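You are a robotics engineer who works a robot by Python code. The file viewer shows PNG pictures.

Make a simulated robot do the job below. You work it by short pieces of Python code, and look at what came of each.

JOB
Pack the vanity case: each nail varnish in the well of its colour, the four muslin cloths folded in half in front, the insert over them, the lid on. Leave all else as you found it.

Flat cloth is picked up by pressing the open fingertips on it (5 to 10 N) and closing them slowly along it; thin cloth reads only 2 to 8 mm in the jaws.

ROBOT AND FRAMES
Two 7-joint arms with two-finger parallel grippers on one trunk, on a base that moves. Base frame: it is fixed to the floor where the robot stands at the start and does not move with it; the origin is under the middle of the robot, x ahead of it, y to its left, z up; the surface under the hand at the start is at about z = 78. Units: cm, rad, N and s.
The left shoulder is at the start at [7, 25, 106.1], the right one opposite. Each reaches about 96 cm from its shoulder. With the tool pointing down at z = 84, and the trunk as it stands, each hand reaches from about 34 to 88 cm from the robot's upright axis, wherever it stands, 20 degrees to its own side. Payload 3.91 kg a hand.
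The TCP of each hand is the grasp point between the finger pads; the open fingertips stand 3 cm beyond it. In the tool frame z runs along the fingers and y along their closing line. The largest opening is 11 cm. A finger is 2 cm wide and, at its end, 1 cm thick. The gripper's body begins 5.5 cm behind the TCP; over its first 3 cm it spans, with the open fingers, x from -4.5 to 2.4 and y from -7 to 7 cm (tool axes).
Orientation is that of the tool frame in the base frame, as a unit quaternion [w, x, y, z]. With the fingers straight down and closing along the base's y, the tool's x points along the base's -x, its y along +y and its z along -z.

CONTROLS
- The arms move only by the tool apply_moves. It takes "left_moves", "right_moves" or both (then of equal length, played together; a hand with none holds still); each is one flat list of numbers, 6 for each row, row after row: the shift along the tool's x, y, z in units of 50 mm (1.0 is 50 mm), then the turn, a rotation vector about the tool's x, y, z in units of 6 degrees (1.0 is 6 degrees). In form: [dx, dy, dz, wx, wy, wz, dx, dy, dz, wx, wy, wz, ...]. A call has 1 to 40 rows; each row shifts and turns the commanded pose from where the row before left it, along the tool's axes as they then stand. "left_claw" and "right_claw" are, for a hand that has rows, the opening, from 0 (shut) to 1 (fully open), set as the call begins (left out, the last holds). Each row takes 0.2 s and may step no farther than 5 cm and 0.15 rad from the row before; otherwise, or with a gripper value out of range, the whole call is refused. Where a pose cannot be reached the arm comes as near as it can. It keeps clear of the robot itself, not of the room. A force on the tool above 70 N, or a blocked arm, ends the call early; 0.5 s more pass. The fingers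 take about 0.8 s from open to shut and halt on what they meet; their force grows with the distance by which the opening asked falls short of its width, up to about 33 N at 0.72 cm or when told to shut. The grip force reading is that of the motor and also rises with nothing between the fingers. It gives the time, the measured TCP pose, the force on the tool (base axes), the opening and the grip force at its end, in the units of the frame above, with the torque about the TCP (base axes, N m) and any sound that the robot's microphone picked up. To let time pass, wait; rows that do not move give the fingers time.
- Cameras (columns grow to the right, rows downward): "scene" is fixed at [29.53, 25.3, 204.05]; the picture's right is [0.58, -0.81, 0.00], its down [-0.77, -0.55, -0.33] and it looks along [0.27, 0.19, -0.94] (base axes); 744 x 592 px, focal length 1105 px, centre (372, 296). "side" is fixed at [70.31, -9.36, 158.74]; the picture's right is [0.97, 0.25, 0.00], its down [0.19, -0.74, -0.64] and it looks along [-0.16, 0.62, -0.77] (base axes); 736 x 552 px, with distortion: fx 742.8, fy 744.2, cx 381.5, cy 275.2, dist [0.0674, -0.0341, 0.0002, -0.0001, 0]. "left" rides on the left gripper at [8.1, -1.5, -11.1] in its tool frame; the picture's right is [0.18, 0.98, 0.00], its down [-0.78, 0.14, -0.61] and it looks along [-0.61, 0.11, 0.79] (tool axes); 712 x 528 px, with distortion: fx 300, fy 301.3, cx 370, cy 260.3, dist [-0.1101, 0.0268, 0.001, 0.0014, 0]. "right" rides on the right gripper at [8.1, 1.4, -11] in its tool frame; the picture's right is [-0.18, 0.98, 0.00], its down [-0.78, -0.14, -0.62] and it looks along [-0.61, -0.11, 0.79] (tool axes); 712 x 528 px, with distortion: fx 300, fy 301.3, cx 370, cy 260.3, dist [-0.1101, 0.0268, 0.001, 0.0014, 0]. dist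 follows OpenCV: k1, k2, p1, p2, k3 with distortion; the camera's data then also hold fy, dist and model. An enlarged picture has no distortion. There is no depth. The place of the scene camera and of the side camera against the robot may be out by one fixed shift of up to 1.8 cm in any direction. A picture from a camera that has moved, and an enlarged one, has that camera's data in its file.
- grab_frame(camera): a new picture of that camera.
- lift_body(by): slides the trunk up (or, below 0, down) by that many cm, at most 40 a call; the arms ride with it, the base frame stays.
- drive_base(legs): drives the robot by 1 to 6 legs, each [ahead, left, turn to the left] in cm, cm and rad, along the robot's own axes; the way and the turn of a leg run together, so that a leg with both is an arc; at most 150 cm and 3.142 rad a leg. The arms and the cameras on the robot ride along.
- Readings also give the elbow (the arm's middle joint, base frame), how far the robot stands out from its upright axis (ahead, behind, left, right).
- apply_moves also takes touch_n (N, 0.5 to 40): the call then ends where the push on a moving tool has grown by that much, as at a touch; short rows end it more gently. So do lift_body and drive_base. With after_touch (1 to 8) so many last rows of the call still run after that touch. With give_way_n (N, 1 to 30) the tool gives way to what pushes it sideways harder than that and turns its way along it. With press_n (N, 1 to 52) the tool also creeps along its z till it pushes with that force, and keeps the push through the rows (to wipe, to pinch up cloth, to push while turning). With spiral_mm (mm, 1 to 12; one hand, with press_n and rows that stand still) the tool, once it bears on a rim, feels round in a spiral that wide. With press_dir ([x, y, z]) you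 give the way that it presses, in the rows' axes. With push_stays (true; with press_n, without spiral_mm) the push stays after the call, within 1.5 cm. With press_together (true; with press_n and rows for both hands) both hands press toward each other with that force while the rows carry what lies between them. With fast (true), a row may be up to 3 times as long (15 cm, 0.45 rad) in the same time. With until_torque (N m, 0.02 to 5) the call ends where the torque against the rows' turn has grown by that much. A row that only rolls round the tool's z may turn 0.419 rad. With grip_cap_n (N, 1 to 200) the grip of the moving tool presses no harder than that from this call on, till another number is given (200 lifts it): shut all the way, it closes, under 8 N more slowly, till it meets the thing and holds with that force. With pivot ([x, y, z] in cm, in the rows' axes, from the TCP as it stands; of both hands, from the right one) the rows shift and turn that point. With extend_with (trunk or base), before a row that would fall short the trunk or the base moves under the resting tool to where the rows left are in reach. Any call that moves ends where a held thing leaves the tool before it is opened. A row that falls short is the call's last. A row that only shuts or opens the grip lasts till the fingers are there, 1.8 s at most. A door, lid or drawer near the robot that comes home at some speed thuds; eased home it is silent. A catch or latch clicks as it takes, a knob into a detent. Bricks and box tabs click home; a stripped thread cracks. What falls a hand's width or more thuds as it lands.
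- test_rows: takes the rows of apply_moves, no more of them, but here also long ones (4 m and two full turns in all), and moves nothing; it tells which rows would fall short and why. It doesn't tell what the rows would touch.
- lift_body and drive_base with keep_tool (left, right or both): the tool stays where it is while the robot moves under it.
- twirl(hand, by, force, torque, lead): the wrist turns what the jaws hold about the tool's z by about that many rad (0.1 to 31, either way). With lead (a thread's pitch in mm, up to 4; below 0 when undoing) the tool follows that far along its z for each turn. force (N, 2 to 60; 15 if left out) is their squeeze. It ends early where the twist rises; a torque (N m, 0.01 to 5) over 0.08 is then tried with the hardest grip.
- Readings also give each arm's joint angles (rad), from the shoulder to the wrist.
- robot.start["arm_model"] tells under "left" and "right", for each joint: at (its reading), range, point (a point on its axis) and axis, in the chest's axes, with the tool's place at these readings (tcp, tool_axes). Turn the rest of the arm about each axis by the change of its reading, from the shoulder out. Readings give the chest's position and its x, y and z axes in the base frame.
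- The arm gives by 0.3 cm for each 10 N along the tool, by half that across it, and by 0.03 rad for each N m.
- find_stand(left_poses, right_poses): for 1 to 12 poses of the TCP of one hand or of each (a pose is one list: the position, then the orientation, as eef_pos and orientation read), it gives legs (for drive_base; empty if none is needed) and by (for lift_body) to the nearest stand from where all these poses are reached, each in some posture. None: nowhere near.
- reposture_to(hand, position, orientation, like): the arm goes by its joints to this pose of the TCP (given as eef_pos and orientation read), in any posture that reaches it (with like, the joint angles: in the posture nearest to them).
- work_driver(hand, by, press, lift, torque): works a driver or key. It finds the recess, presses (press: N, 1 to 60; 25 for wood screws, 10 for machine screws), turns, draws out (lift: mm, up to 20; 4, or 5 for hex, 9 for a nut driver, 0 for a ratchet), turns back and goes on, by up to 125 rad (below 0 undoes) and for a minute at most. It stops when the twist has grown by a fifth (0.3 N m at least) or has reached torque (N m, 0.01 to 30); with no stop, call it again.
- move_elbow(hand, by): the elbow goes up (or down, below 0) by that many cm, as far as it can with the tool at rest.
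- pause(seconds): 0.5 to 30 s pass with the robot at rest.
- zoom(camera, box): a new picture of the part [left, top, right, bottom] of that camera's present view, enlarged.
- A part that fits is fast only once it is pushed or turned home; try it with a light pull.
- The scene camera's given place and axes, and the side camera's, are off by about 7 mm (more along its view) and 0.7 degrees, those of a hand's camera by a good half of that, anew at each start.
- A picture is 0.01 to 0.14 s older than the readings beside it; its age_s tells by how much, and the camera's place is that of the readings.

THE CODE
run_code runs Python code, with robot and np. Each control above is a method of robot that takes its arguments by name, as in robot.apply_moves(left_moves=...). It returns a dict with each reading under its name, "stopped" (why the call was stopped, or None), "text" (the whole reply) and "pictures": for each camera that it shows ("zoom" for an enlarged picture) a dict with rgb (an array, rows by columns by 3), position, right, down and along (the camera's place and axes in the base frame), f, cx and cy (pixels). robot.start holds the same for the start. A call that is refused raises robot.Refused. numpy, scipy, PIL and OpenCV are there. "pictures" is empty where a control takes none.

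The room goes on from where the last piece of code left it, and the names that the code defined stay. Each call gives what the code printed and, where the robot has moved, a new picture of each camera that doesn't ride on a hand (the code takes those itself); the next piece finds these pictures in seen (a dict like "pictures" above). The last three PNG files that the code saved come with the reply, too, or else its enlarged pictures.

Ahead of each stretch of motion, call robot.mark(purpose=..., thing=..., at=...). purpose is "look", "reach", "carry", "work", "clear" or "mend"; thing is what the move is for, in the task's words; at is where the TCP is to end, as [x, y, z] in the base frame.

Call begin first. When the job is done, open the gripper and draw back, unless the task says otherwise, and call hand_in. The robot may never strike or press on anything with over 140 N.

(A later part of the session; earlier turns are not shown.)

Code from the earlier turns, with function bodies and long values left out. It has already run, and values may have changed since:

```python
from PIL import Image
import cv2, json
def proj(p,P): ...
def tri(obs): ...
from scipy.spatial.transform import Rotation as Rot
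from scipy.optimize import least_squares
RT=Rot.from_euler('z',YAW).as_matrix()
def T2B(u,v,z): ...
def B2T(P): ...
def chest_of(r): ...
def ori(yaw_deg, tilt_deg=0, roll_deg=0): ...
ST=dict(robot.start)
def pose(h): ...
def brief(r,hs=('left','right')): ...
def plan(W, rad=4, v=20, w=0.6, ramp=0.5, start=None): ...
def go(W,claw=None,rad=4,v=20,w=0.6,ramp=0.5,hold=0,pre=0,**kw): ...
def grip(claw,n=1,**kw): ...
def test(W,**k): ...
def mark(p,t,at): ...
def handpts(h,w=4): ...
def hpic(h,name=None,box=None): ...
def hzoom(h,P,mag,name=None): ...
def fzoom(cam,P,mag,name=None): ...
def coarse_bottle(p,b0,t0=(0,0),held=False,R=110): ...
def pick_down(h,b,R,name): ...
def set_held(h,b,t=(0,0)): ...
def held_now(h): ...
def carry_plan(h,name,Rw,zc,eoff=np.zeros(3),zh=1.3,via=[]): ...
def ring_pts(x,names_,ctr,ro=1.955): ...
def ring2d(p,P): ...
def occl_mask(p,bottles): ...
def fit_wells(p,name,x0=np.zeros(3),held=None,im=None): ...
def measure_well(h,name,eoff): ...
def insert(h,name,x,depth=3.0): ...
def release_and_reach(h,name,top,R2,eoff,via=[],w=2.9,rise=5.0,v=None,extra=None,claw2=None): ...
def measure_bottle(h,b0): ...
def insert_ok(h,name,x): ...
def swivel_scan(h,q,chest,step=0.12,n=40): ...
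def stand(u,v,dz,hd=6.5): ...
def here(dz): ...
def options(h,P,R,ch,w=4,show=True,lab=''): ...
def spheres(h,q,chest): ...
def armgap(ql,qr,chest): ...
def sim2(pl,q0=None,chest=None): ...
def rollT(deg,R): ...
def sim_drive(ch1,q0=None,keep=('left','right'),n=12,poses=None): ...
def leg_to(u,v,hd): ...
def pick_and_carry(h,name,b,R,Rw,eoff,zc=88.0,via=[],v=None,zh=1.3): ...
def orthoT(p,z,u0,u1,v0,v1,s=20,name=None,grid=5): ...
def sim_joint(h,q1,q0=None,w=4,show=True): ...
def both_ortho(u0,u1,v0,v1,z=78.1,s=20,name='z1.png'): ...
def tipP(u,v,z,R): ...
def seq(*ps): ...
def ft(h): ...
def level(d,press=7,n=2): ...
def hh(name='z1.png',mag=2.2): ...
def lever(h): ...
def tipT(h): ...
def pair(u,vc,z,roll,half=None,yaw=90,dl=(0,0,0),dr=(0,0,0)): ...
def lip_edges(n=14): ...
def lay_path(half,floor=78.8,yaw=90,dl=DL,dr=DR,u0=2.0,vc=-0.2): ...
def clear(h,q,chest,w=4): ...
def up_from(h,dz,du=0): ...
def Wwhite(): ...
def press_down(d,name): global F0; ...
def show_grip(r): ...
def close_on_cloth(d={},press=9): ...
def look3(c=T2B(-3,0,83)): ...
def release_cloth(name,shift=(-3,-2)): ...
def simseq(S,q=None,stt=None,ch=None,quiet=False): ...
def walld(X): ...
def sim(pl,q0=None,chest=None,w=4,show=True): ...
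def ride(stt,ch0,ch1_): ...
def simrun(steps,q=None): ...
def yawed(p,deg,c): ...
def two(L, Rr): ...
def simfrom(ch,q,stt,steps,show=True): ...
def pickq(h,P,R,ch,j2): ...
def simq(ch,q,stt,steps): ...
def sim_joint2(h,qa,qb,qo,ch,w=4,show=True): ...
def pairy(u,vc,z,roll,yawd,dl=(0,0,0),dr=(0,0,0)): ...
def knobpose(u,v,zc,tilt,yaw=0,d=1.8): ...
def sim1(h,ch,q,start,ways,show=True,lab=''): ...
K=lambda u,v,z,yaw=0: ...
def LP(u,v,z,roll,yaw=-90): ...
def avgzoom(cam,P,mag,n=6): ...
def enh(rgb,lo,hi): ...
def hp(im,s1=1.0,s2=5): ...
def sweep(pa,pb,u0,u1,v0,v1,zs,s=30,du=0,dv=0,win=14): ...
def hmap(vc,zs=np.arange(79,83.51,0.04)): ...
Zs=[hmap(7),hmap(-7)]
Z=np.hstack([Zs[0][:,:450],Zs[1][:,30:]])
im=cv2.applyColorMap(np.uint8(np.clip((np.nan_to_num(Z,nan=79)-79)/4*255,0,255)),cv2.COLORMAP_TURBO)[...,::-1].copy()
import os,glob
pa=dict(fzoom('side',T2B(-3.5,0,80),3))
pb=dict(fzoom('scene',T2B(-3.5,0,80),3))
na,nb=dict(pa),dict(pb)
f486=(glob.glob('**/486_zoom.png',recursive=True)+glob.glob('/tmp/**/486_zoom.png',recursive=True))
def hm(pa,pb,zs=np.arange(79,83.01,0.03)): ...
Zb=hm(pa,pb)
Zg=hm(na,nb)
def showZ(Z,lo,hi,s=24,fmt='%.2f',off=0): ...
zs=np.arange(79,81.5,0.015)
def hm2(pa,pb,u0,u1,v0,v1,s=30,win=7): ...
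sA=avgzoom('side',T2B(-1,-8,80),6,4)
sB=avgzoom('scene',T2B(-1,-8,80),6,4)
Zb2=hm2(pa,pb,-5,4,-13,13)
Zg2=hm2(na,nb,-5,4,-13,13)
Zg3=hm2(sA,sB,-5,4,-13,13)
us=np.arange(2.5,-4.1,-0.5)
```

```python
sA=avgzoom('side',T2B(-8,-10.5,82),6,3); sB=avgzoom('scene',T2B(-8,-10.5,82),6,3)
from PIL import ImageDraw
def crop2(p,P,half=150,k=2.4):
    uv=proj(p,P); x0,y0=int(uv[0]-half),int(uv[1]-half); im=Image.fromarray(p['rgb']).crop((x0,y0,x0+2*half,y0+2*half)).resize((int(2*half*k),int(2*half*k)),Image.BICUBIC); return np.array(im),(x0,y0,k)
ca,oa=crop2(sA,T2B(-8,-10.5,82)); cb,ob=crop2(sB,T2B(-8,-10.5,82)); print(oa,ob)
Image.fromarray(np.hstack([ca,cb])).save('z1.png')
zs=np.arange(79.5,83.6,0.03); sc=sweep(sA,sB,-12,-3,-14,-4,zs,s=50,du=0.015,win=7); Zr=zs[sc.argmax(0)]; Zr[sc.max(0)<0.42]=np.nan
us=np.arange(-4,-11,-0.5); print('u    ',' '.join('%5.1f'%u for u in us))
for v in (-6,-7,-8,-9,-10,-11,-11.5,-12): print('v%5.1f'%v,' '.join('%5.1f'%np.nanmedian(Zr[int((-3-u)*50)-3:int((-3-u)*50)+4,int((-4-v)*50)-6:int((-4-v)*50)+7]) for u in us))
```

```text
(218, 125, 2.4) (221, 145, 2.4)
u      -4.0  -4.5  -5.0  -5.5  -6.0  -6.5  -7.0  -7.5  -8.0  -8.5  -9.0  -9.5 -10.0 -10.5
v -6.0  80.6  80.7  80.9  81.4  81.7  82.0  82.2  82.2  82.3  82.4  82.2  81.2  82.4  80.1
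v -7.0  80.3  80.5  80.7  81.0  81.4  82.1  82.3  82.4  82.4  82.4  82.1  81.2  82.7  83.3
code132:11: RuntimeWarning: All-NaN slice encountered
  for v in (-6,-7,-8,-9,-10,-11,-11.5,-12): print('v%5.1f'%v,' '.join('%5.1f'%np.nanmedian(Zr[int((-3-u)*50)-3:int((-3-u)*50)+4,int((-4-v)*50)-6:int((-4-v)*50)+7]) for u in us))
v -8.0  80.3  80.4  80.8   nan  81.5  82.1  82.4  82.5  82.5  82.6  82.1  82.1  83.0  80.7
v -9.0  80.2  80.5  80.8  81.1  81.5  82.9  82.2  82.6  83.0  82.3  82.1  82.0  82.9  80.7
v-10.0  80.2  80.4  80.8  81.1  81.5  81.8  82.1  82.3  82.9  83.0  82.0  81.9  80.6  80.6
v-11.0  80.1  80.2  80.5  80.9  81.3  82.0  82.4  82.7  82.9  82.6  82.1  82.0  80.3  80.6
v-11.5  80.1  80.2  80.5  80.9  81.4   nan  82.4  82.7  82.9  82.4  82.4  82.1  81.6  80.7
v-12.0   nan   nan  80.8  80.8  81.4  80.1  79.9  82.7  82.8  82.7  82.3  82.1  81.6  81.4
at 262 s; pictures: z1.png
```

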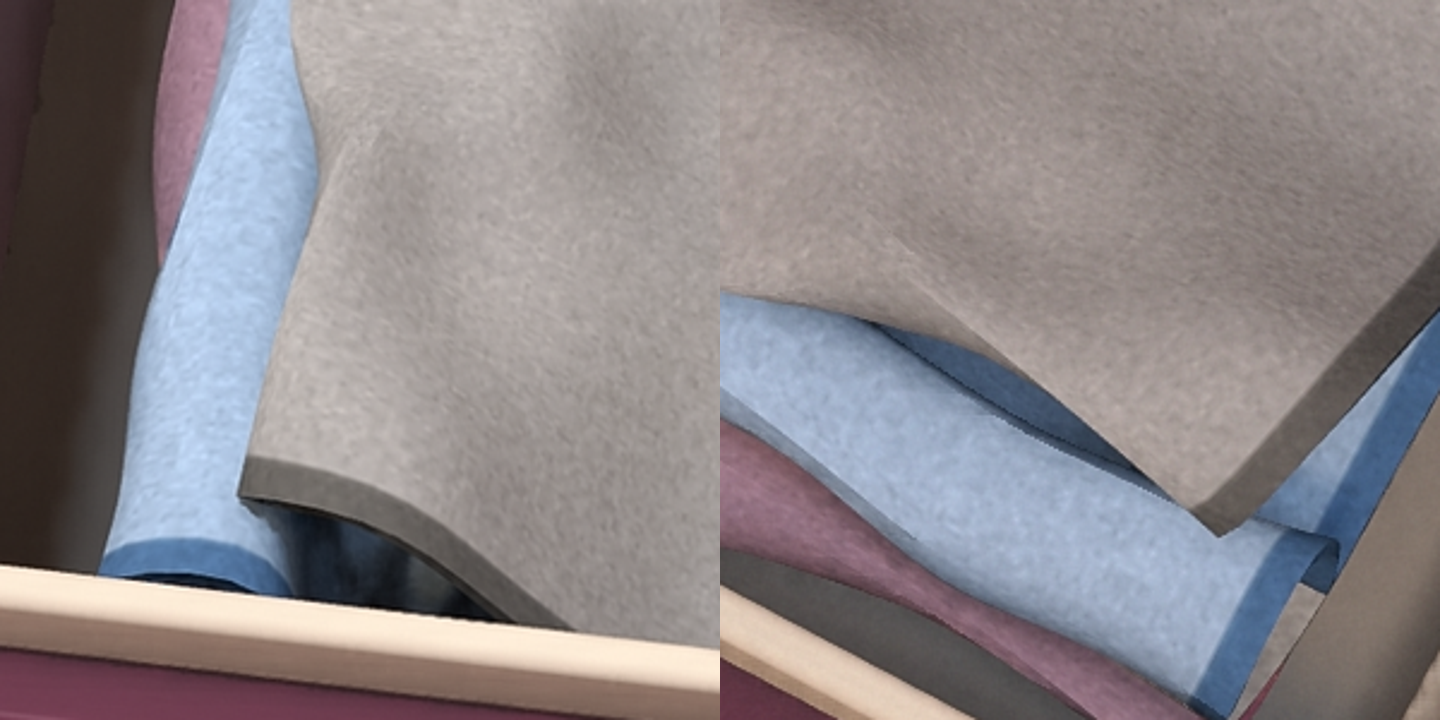

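```python
RP=lambda u,v,z,roll=0,yaw=90:LP(u,v,z,roll,yaw)
def rollfix(R,deg): return R@Rot.from_rotvec([np.radians(deg),0,0]).as_matrix()
W={'right':[(T2B(-3,-45,93),rollT(10,ori(40))),RP(-7.3,-16,89,4,85),RP(-7.3,-11.2,85.5,3,90)]}
pl=plan(W,rad=[10,4],v=[21,21,12]); q=sim(pl); sim2(pl); test(W,rad=[10,4],v=[21,21,12])
print('lowest hand pt',[round(float((P+handpts('right',4.2)@R.T)[:,2].min()),1) for P,R in pl['right']]); print([B2T(P)[1].round(0) for P,R in pl['right']])
ch=chest_of(ST)
q2=sim1('right',ch,q['right'],W['right'][-1],[RP(-7.3,-11.2,82.1,3),RP(-7,-12,87,3),RP(-4,-30,87,3),RP(-3,-44,85,3)],lab='drag')
```

```text
r e0.000 arm 11.6 wrist 11.7 hand 7.7 low 101.0 elb [-29. -42. 109.] J2min 0.22 J3 0.95 J4 1.10..1.60 J6 1.63 J7 0.55
arm gap min 17.1 end 17.1
18 rows: every row is in reach
lowest hand pt [84.2, 84.7, 85.6, 86.5, 87.4, 88.2, 88.8, 89.2, 89.3, 89.2, 89.1, 89.0, 88.9, 88.4, 87.6, 86.4, 85.6, 85.3]
[np.float64(-66.0), np.float64(-64.0), np.float64(-60.0), np.float64(-57.0), np.float64(-53.0), np.float64(-49.0), np.float64(-45.0), np.float64(-41.0), np.float64(-37.0), np.float64(-33.0), np.float64(-29.0), np.float64(-25.0), np.float64(-20.0), np.float64(-17.0), np.float64(-15.0), np.float64(-13.0), np.float64(-12.0), np.float64(-11.0)]
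   drag e0.000 arm 14.0 wrist 13.3 hand 11.5 low 101.5 elb [-34. -65. 113.] J2 0.22..0.80 J3 0.95 J4 1.23..1.46 J6 1.58 J7 0.92
at 262 s; pictures: scene, side
```

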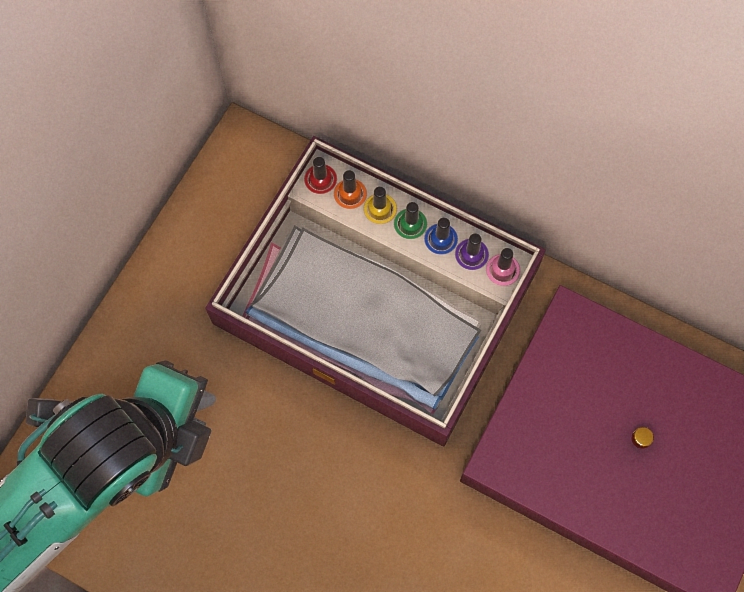

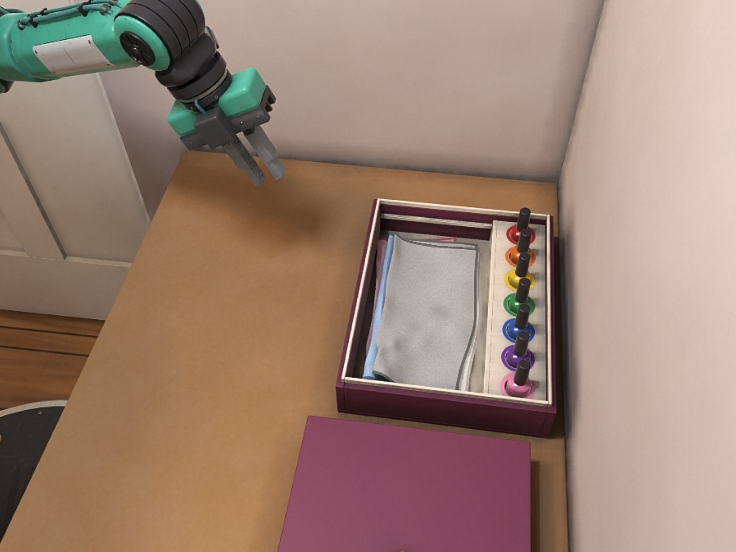

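```python
insA={'pose':pose('right'),'full':hpic('right')}
for nm,P in dict(NR=T2B(-3.2,-81,79.4),FR=T2B(12.2,-81,79.4),FL=T2B(12.2,-52.5,79.4),N=T2B(-3.2,-68,79.4),L=T2B(3,-52.5,79.4)).items(): insA[nm]=hzoom('right',P,4)
sA=avgzoom('side',T2B(-8,8,81),6,3); sB=avgzoom('scene',T2B(-8,8,81),6,3)
ca,oa=crop2(sA,T2B(-8,10,81)); cb,ob=crop2(sB,T2B(-8,10,81)); print(oa,ob)
Image.fromarray(np.hstack([ca,cb])).save('z1.png')
zs=np.arange(79.2,82.6,0.03); sc=sweep(sA,sB,-12,-3,3,14,zs,s=50,du=0.015,win=6); Zl=zs[sc.argmax(0)]; Zl[sc.max(0)<0.42]=np.nan
import warnings; warnings.simplefilter('ignore')
us=np.arange(-5,-11,-0.33); print('u    ',' '.join('%5.1f'%u for u in us))
for v in (11.5,11,10,9,8,7,6,5,4): print('v%5.1f'%v,' '.join('%5.1f'%np.nanmedian(Zl[int((-3-u)*50)-2:int((-3-u)*50)+3,int((14-v)*50)-15:int((14-v)*50)+16]) for u in us))
```

```text
(228, 60, 2.4) (133, 99, 2.4)
u      -5.0  -5.3  -5.7  -6.0  -6.3  -6.7  -7.0  -7.3  -7.6  -8.0  -8.3  -8.6  -9.0  -9.3  -9.6 -10.0 -10.3 -10.6 -10.9
v 11.5  80.1  80.1  80.1  80.1  80.1  80.1  80.1  80.2  80.3  80.4  80.7  81.1  81.3  80.8  80.9  82.1  80.5  81.4  82.5
v 11.0  80.1  80.1  80.1  80.1  80.0  80.1  80.1  80.2  80.2  80.4  80.7  82.6  81.2  80.8  80.9  80.1  82.1  79.4  79.2
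v 10.0  79.8  79.8  79.8  79.9  79.9  80.0  80.0  80.0  80.2  80.3  80.8  81.1  80.8  80.7  80.7  80.0   nan  81.0  81.2
v  9.0  79.7  79.7  79.7  79.8  79.8  79.9  80.0  80.0  80.1  80.3  80.8  81.1  80.8  80.7  80.6  79.8  81.9  82.1  81.2
v  8.0  79.6  79.7  79.7  79.7  79.8  79.9  80.0  80.1  80.3  80.4  80.7  81.1  81.1  80.7  80.7  79.8  80.3  82.2  82.5
v  7.0  79.6  79.7  79.7  79.8  79.9  79.9  80.0  80.1  80.3  80.5  80.8  81.0  81.0  80.7  80.7  79.8  80.3  82.1  82.1
v  6.0  79.6  79.7  79.7  79.7  79.8  79.9  80.0  80.1  80.3  80.4  80.7  80.9  81.0  80.7  80.7  79.8  80.1  81.1  79.2
v  5.0  79.6  79.6  79.7  79.7  79.8  79.9  80.0  80.1  80.3  80.4  80.7  80.9  80.9  80.8  80.8  80.0  80.0  79.3  81.4
v  4.0  79.6  79.7  79.7  79.7  79.8  79.9  80.0  80.1  80.3  80.4  80.7  80.9  80.9  80.9  80.8  80.0  80.4  82.5  81.0
at 262 s; pictures: z1.png
```

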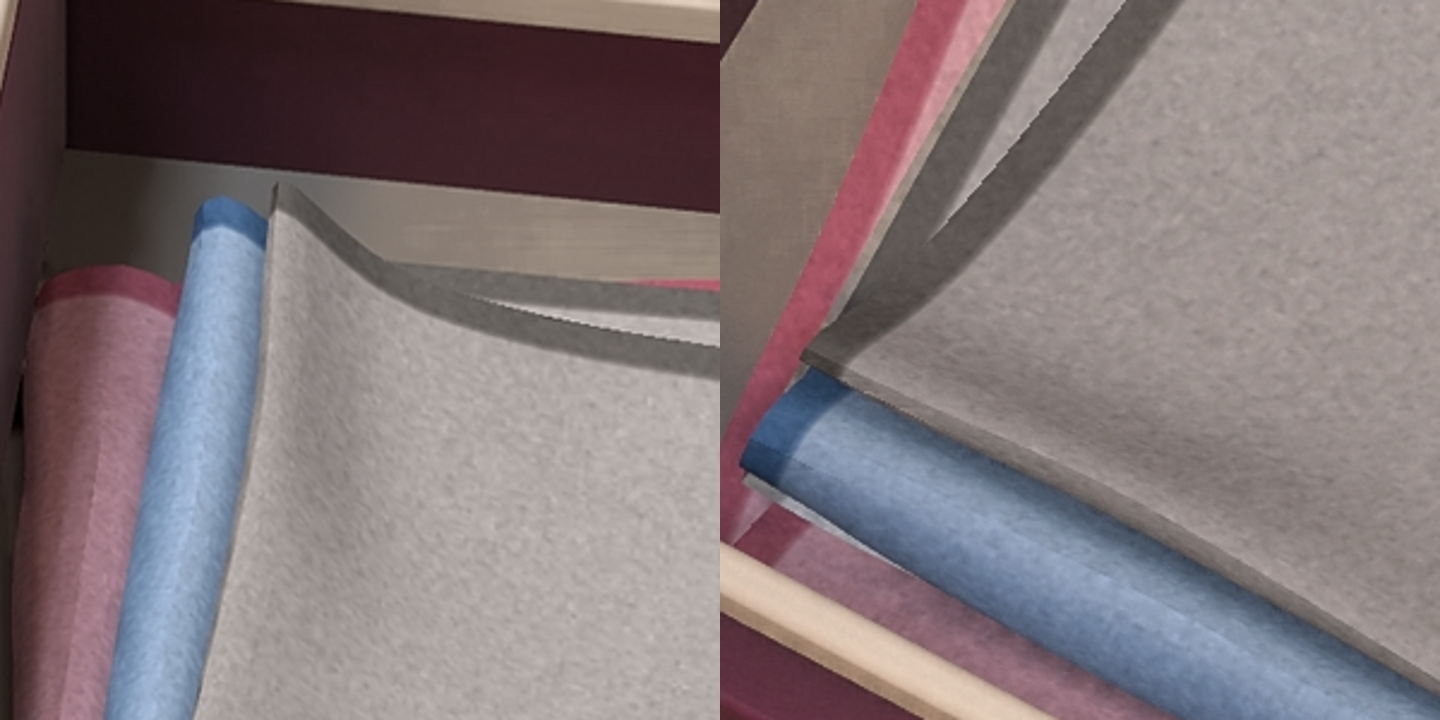

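```python
def both(uL,zL,uR,zR,roll,vL=10.6,vR=-11.1): return {'left':LP(uL,vL,zL,roll,-90),'right':LP(uR,vR,zR,roll,90)}
H1={'left':LP(-19,8,92,15,-88),'right':(T2B(-3,-45,93),rollT(10,ori(40)))}
H2={'left':LP(-9,10.3,88,0,-90),'right':RP(-7.1,-16,89,0,85)}
H3=both(-7.3,85.3,-6.9,85.6,-4)
W=seq(H1,H2,H3)
simrun([('reach',[H1,H2,H3]),('down',[both(-7.3,80.5,-6.9,82,-4)]),('lift',[both(-6.5,84,-6.2,84.5,2),both(-1,91,-0.6,91,12),both(2,94,2.4,94,15)]),('lay',[both(3.5,91.7,4,91.7,14),both(-3.5,85.8,-3,85.8,15),both(-7.5,82.9,-7,82.9,15)])])
pl=test(W,rad=[10,4],v=[21,21,12])
for h in pl: print('lowest hand pt',[round(float((P+handpts(h,4.2)@R.T)[:,2].min()),1) for P,R in pl[h]])
```

```text
reach
l e0.000 arm 3.6 wrist 12.9 hand 7.9 low 93.5 elb [-43.  14. 110.] J2min 0.05 J3 0.58 J4 0.87..2.04 J6 1.71 J7 1.44
r e0.000 arm 11.6 wrist 11.7 hand 7.7 low 101.0 elb [-28. -40. 110.] J2min 0.19 J3 0.92 J4 1.09..1.60 J6 1.66 J7 0.62
arm gap min 10.1 end 10.1
down
l e0.000 arm 8.3 wrist 12.9 hand 7.9 low 97.9 elb [-42.  13. 110.] J2min 0.01 J3 0.59 J4 0.70..0.83 J6 1.59 J7 1.48
r e0.000 arm 15.2 wrist 14.2 hand 14.0 low 99.4 elb [-29. -39. 109.] J2min 0.16 J3 0.93 J4 1.03..1.11 J6 1.58 J7 0.66
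arm gap min 10.1 end 10.2
lift
l e0.000 arm 7.3 wrist 12.9 hand 7.9 low 98.6 elb [-40.  15. 113.] J2min 0.02 J3 0.59 J4 0.75..0.97 J6 1.50 J7 1.47
r e0.000 arm 13.1 wrist 12.1 hand 8.0 low 100.0 elb [-25. -41. 113.] J2min 0.17 J3 0.95 J4 1.06..1.21 J6 1.53 J7 0.64
arm gap min 10.1 end 10.1
lay
l e0.000 arm 5.9 wrist 12.9 hand 7.9 low 98.0 elb [-50.  17. 105.] J2min 0.02 J3 0.58 J4 0.84..1.17 J6 1.41 J7 1.45
r e0.000 arm 12.5 wrist 11.5 hand 7.5 low 99.6 elb [-30. -44. 107.] J2min 0.21 J3 1.03 J4 1.12..1.31 J6 1.50 J7 0.61
arm gap min 10.1 end 10.1
18 rows: every row is in reach
lowest hand pt [92.5, 92.3, 92.1, 91.9, 91.7, 91.4, 91.1, 90.7, 90.3, 89.8, 89.4, 88.9, 88.5, 87.9, 87.0, 86.0, 85.3, 85.1]
lowest hand pt [84.2, 84.7, 85.6, 86.5, 87.5, 88.2, 88.8, 89.2, 89.3, 89.3, 89.2, 89.1, 89.1, 88.7, 87.8, 86.5, 85.7, 85.4]
at 262 s; pictures: scene, side
```

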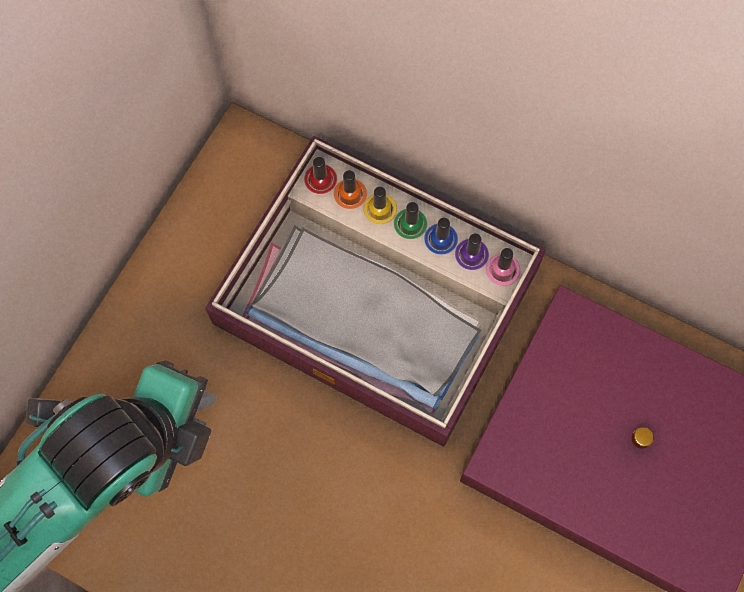

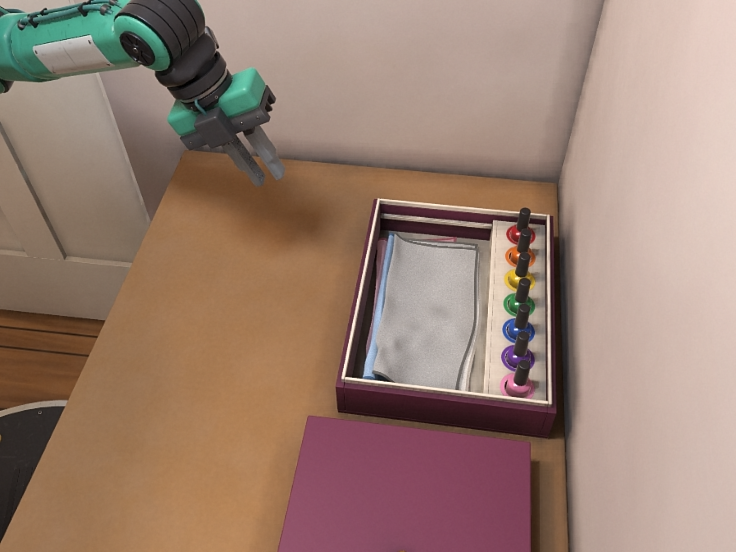

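```python
GB,e=tri([(sA,228+277/2.4,60+185/2.4),(sB,133+83/2.4,99+355/2.4)]); print('B',B2T(GB),e)
sA2=fzoom('side',T2B(-8,-10.5,82),6); sB2=fzoom('scene',T2B(-8,-10.5,82),6)
GA,e=tri([(sA2,218+239/2.4,125+496/2.4),(sB2,221+500/2.4,145+537/2.4)]); print('A',B2T(GA),e)
mark('mend','grey muslin cloth',H3['right'][0])
r=go(W,claw={'left':4.2,'right':4.4},rad=[10,4],v=[21,21,12],hold=1); brief(r)
a=hpic('left'); b=hpic('right'); Image.fromarray(np.hstack([a['rgb'],b['rgb']])).save('z1.png')
za=hzoom('left',T2B(-8,11,82),4); zb=hzoom('right',T2B(-8,-11.5,83),4); Image.fromarray(np.hstack([za['rgb'],zb['rgb']])).save('z2.png')
s1=fzoom('side',T2B(-7,0,84),2.6,'z3.png')
```

```text
B [-9.089 11.932 81.3  ] [0.02, 0.02]
A [ -8.795 -12.122  82.264] [0.0, 0.0]
stopped: None t 266.6
  left T [-7.03 10.61 88.44] F [-0.2, 0.4, 0.2] w 4.16 g 0.1 elbowT [-43.   14.9 109.6] q [0.773, 0.054, -0.592, 0.904, 0.443, -1.628, -1.431]
  right T [ -6.81 -11.26  88.69] F [0.1, -0.2, 0.2] w 4.24 g 0.0 elbowT [-28.2 -41.  109.5] q [0.764, 0.208, -0.918, 1.168, 0.749, -1.606, -0.611]
at 267 s; pictures: scene, side, z1.png, z2.png, z3.png
```

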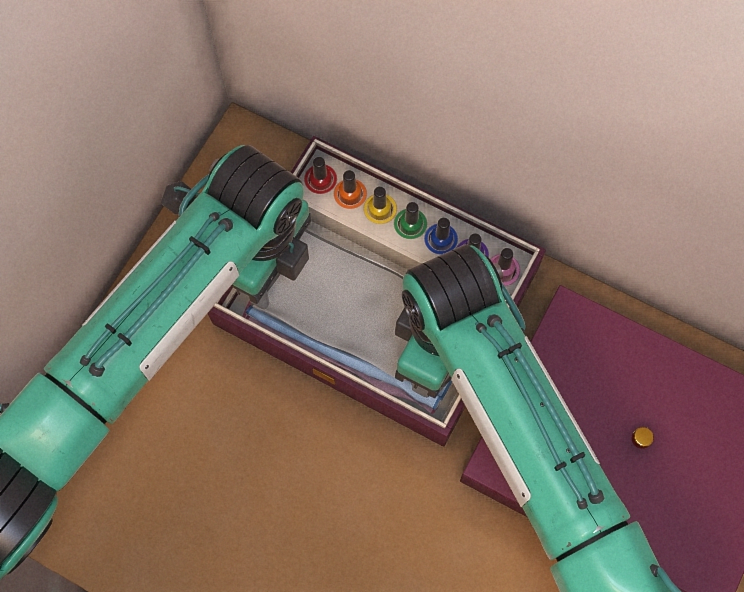

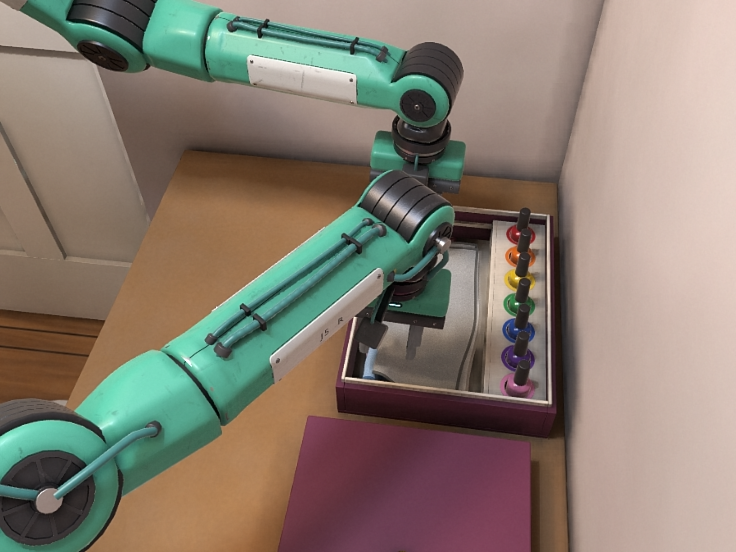

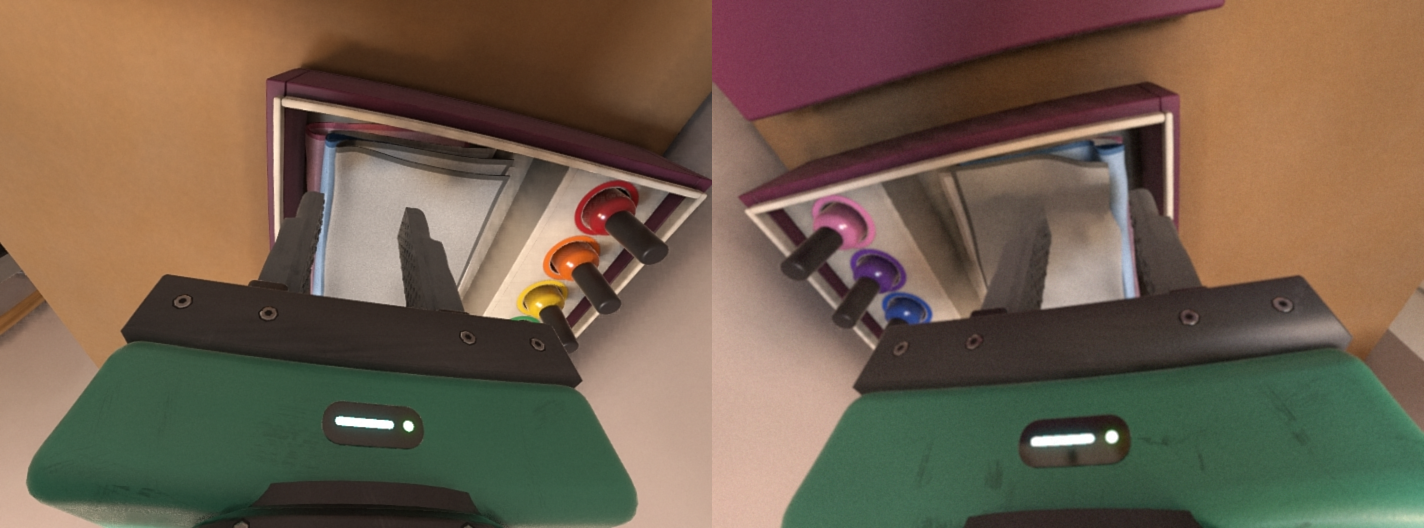

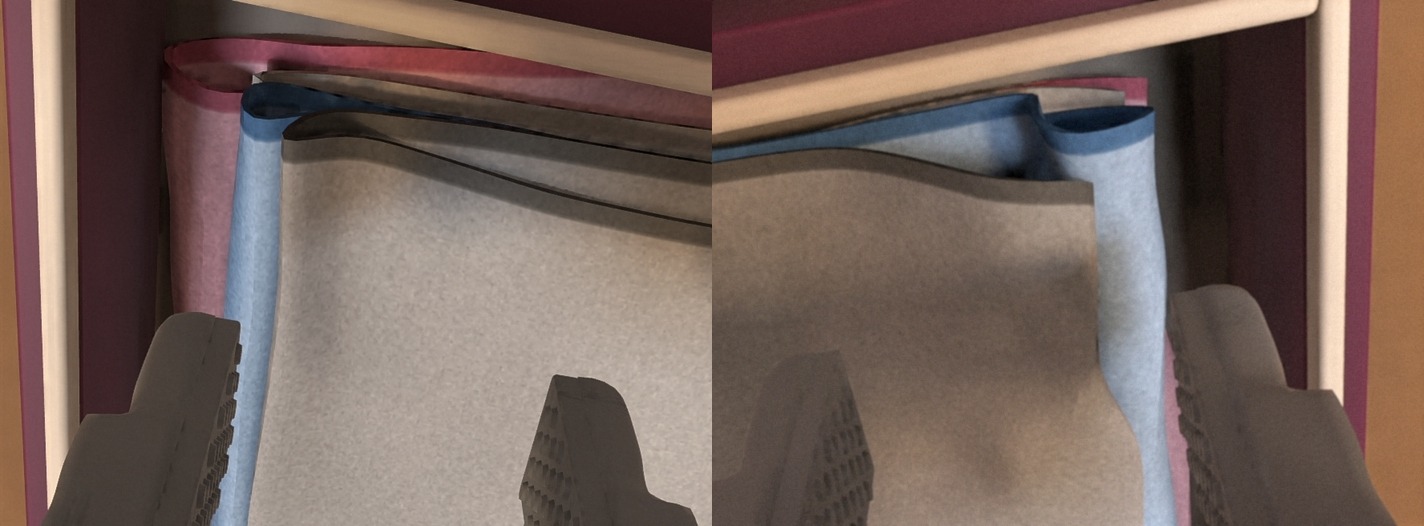

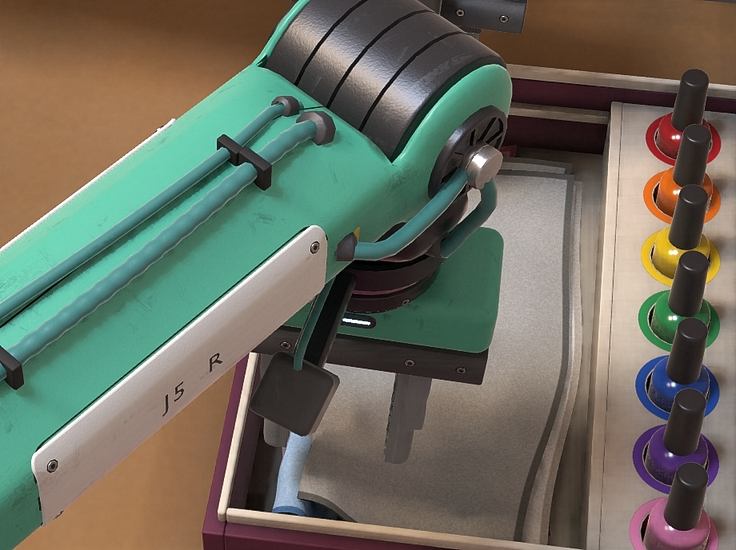

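```python
def patch(p,u,v,z,half,s=40):
    return hp(orthoT(p,z,u-half,u+half,v-half,v+half,s,grid=0),1.2,6)
def Zat(u,v): return Zg[int((5-u)*24),int((15-v)*24)]
def weave_matches(h,centers,pts,ref=nb,mag=3.0,off=(0,0,0)):
    out=[]; zs_=[hzoom(h,T2B(*c),mag) for c in centers]
    for u,v in pts:
        z=Zat(u,v)
        if np.isnan(z) or z>80.25: continue
        X=T2B(u,v,z); p=min(zs_,key=lambda p:np.linalg.norm(proj(p,X)-[356,264])); uv=proj(p,X)
        if not(50<uv[0]<660 and 50<uv[1]<478): continue
        A=np.clip(patch(ref,u,v,z,0.6),-8,8); B=np.clip(patch(p,u+off[0],v+off[1],z,1.6),-8,8)
        c=cv2.matchTemplate(B,A,cv2.TM_CCOEFF_NORMED); i,j=np.unravel_index(c.argmax(),c.shape)
        if c.max()<0.33 or min(i,j)==0 or i==c.shape[0]-1 or j==c.shape[1]-1: continue
        di=(c[i+1,j]-c[i-1,j])/(2*(2*c[i,j]-c[i+1,j]-c[i-1,j])); dj=(c[i,j+1]-c[i,j-1])/(2*(2*c[i,j]-c[i,j+1]-c[i,j-1]))
        du=off[0]+1.0-(i+di)/40; dv=off[1]+1.0-(j+dj)/40
        out.append((X,p,proj(p,T2B(u+du,v+dv,z)),c.max(),du,dv))
    return out
def solve_off(M,ctr,rp=0.01):
    def f(x):
        Rr=Rot.from_rotvec(x[3:]).as_matrix()
        return np.concatenate([np.concatenate([(proj(m[1],ctr+Rr@(m[0]-ctr)+x[:3])-m[2])*(m[5+1] if len(m)>6 else 1) for m in M]),x[3:]/rp])
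    s=least_squares(f,np.zeros(6),loss='cauchy',f_scale=1.0,x_scale=[1,1,1,.1,.1,.1]); C=np.linalg.inv(s.jac.T@s.jac)
    return s.x,np.median(np.abs(s.fun[:-3])),np.sqrt(np.diag(C))
ML=weave_matches('left',[(-5,8,80),(0,8,80),(-5,2,80),(0,2,80)],[(u,v) for u in np.arange(-7,2.1,1) for v in np.arange(-2,10.6,1)])
MR=weave_matches('right',[(-2,-10,80),(0,-4,80),(-5,1,80)],[(u,v) for u in np.arange(-7,1.6,1) for v in np.arange(-10.5,4,1)])
for h,M,G_ in (('left',ML,GB),('right',MR,GA)):
    print(h,len(M),np.median([m[3] for m in M]),np.median([m[4:6] for m in M],0))
    if len(M)>5:
        x,res,sd=solve_off(M,G_); print('  told-true at the corner (T axes)',(RT.T@x[:3]).round(2),np.degrees(RT.T@x[3:]).round(2),res,sd.round(3))
Image.fromarray(np.zeros((8,8,3),np.uint8)).save('z1.png')
```

```text
left 54 0.63751876 [-0.509  0.833]
  told-true at the corner (T axes) [-0.48  0.67 -0.21] [0.36 0.27 0.21] 0.2788633685260322 [0.014 0.017 0.058 0.004 0.005 0.002]
right 23 0.6507844 [ 0.151 -0.47 ]
  told-true at the corner (T axes) [ 0.15 -0.38 -0.12] [ 0.18 -0.17 -0.42] 0.15853293160142812 [0.027 0.024 0.1   0.005 0.006 0.002]
at 267 s; pictures: z1.png
```

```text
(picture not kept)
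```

```python
D1=both(-7.75,80.36,-6.83,81.73,-4,11.27,-11.73)
mark('mend','grey muslin cloth',D1['left'][0])
r=go(seq(D1),v=4,ramp=0.4,hold=2,touch_n=4); brief(r); print(tipT('left'),tipT('right'))
za=hzoom('left',T2B(-8,11.5,81),4); zb=hzoom('right',T2B(-7.5,-12,82),4); Image.fromarray(np.hstack([za['rgb'],zb['rgb']])).save('z2.png')
s1=fzoom('side',T2B(-7.5,-11,83),6,'z3.png')
```

```text
stopped: None t 269.5
  left T [-7.61 11.24 83.38] F [0.0, 0.4, 0.4] w 4.16 g 0.1 elbowT [-43.2  14.2 109.2] q [0.761, 0.038, -0.6, 0.777, 0.436, -1.503, -1.468]
  right T [ -6.58 -11.66  84.76] F [0.0, 0.0, -0.4] w 4.24 g 0.1 elbowT [-29.  -40.3 108.8] q [0.745, 0.187, -0.929, 1.07, 0.73, -1.52, -0.654]
[-7.809 11.239 80.387] [ -6.789 -11.66   81.767]
at 270 s; pictures: scene, side, z2.png, z3.png
```

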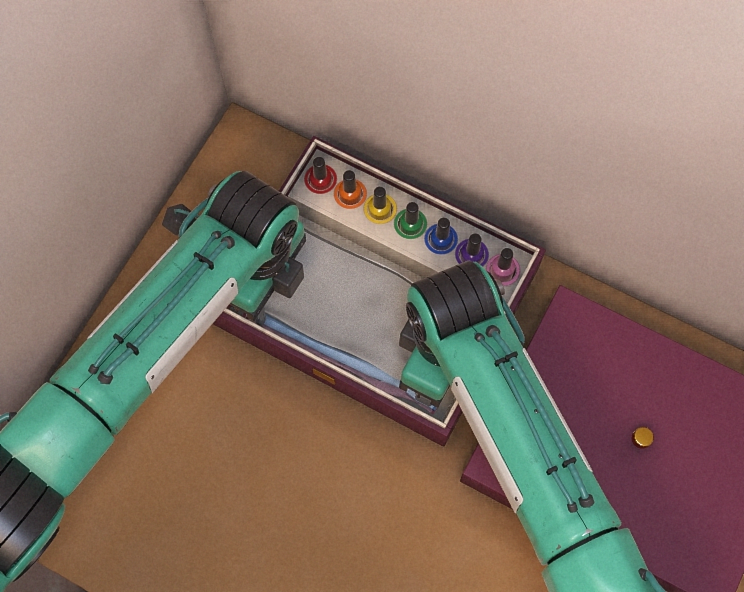

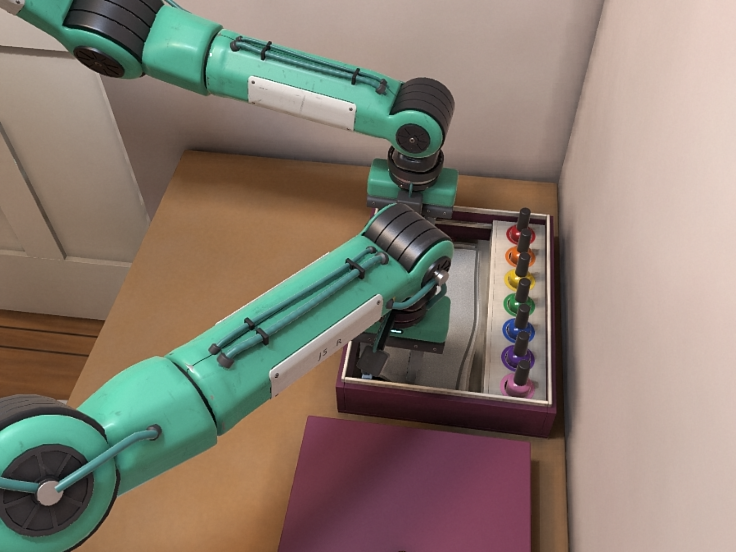

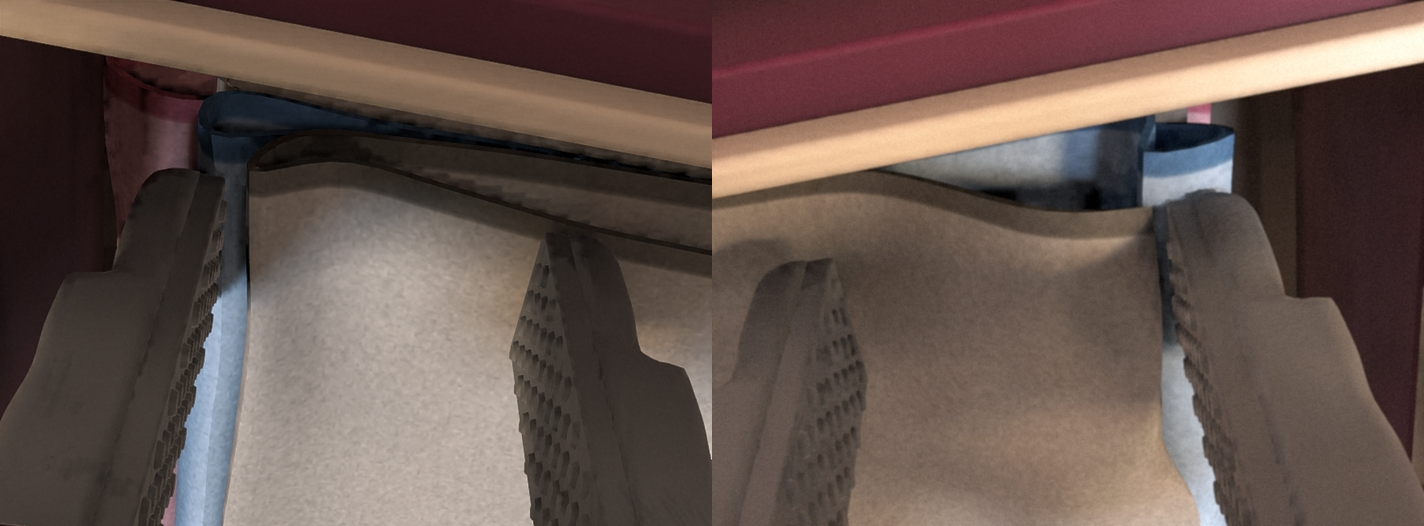

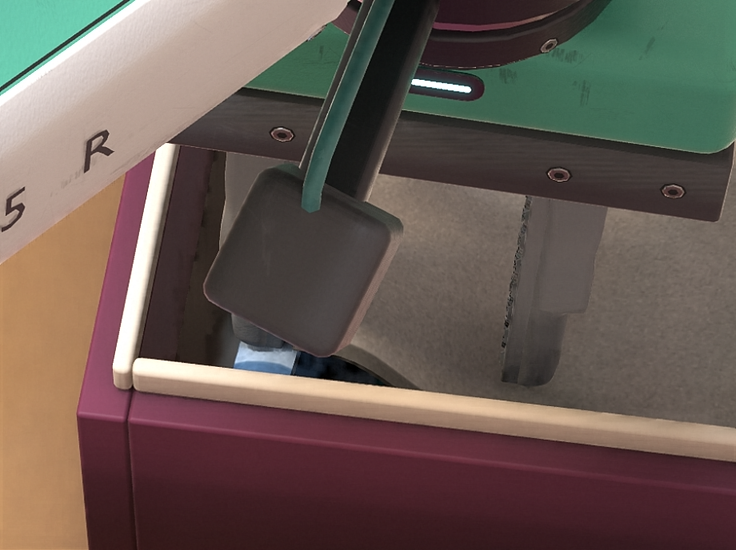

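```python
print('pred B',proj(za,GB+RT@np.array([-0.48,0.67,-0.21])),'seen 250,172; pred A',proj(zb,GA+RT@np.array([0.15,-0.38,-0.12])),'seen 441,208')
mark('mend','grey muslin cloth',pose('left')[0])
r=grip({'left':1.7,'right':1.7},3); brief(r)
za=hzoom('left',T2B(-8,11.5,81),4); zb=hzoom('right',T2B(-7.5,-12,82),4); Image.fromarray(np.hstack([za['rgb'],zb['rgb']])).save('z2.png')
s1=fzoom('side',T2B(-7.5,-11,83),6,'z3.png')
```

```text
pred B [248.245 172.547] seen 250,172; pred A [439.013 222.389] seen 441,208
stopped: None t 275.1
  left T [-7.59 11.26 83.35] F [-0.1, 0.5, 0.8] w 1.76 g 0.1 elbowT [-43.1  14.1 109.3] q [0.763, 0.037, -0.599, 0.771, 0.435, -1.501, -1.463]
  right T [ -6.57 -11.69  84.75] F [-0.2, -0.3, -0.3] w 1.73 g 0.0 elbowT [-29.  -40.3 108.8] q [0.745, 0.187, -0.929, 1.068, 0.731, -1.52, -0.656]
at 275 s; pictures: scene, side, z2.png, z3.png
```

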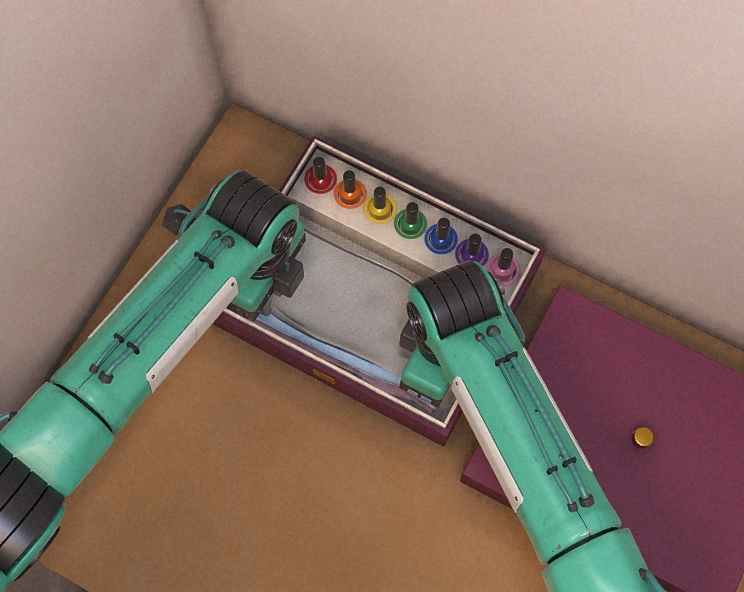

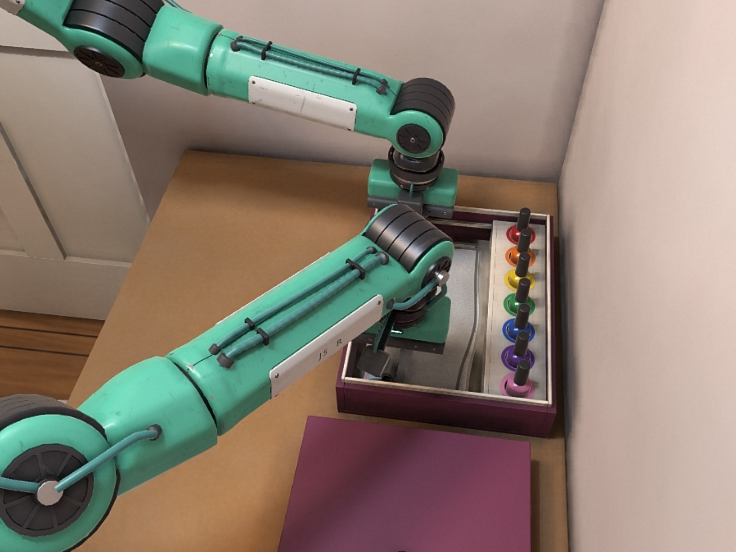

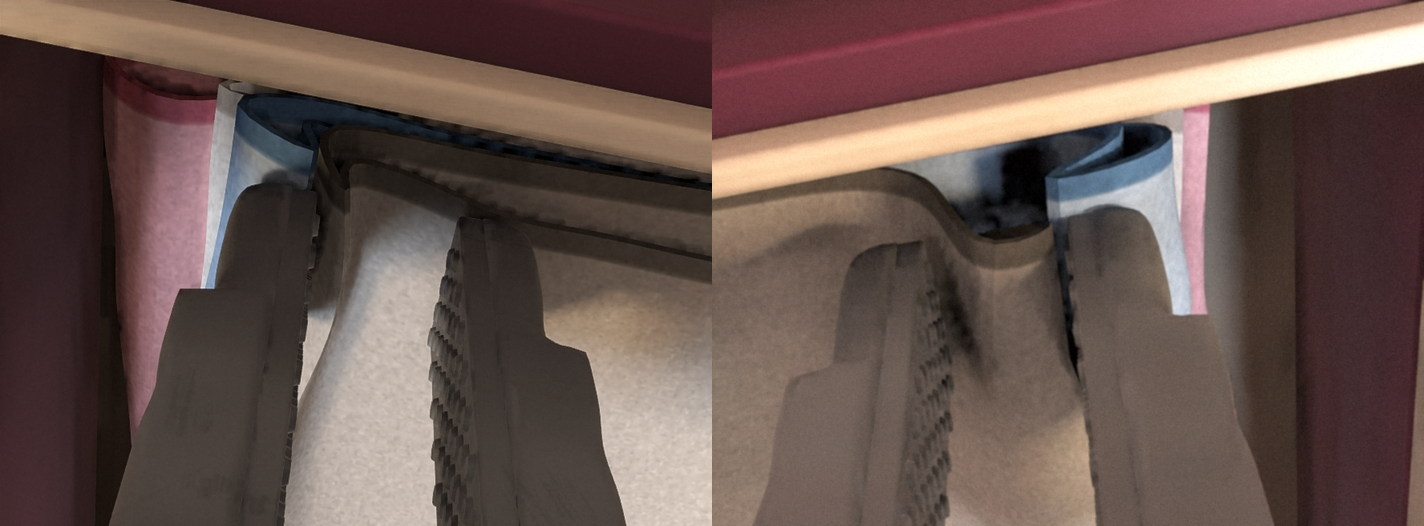

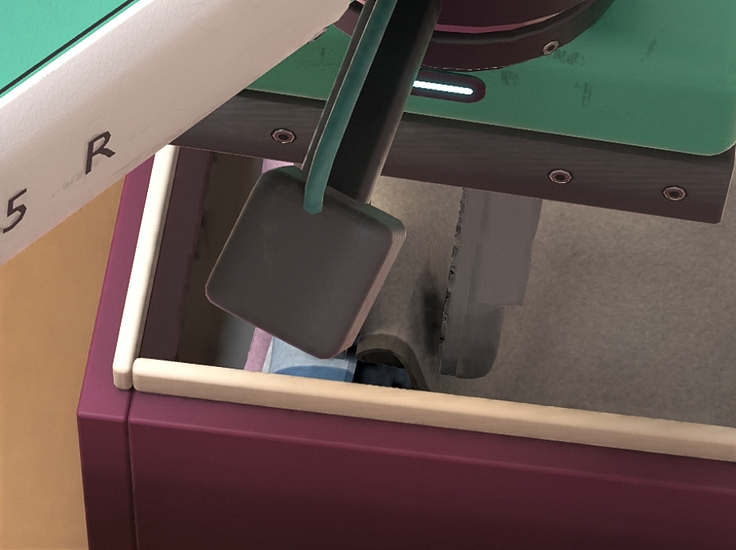

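```python
def gam(rgb,g=0.55): return (255*(rgb/255.0)**g).astype(np.uint8)
def two6():
    za=hzoom('left',pose('left')[0]+2.6*pose('left')[1][:,2]+0.6*pose('left')[1][:,0],6); zb=hzoom('right',pose('right')[0]+2.6*pose('right')[1][:,2]+0.6*pose('right')[1][:,0],6)
    return gam(np.hstack([za['rgb'],zb['rgb']]))
i0=two6()
W={'left':[up_from('left',0.3)],'right':[up_from('right',0.55)]}
r=go(W,v=2,ramp=0.2,hold=1); print(tipT('left'),tipT('right'))
Image.fromarray(np.vstack([i0,two6()])).save('z2.png')
```

```text
[-7.735 11.317 80.616] [ -6.799 -11.659  82.277]
at 276 s; pictures: scene, side, z2.png
```

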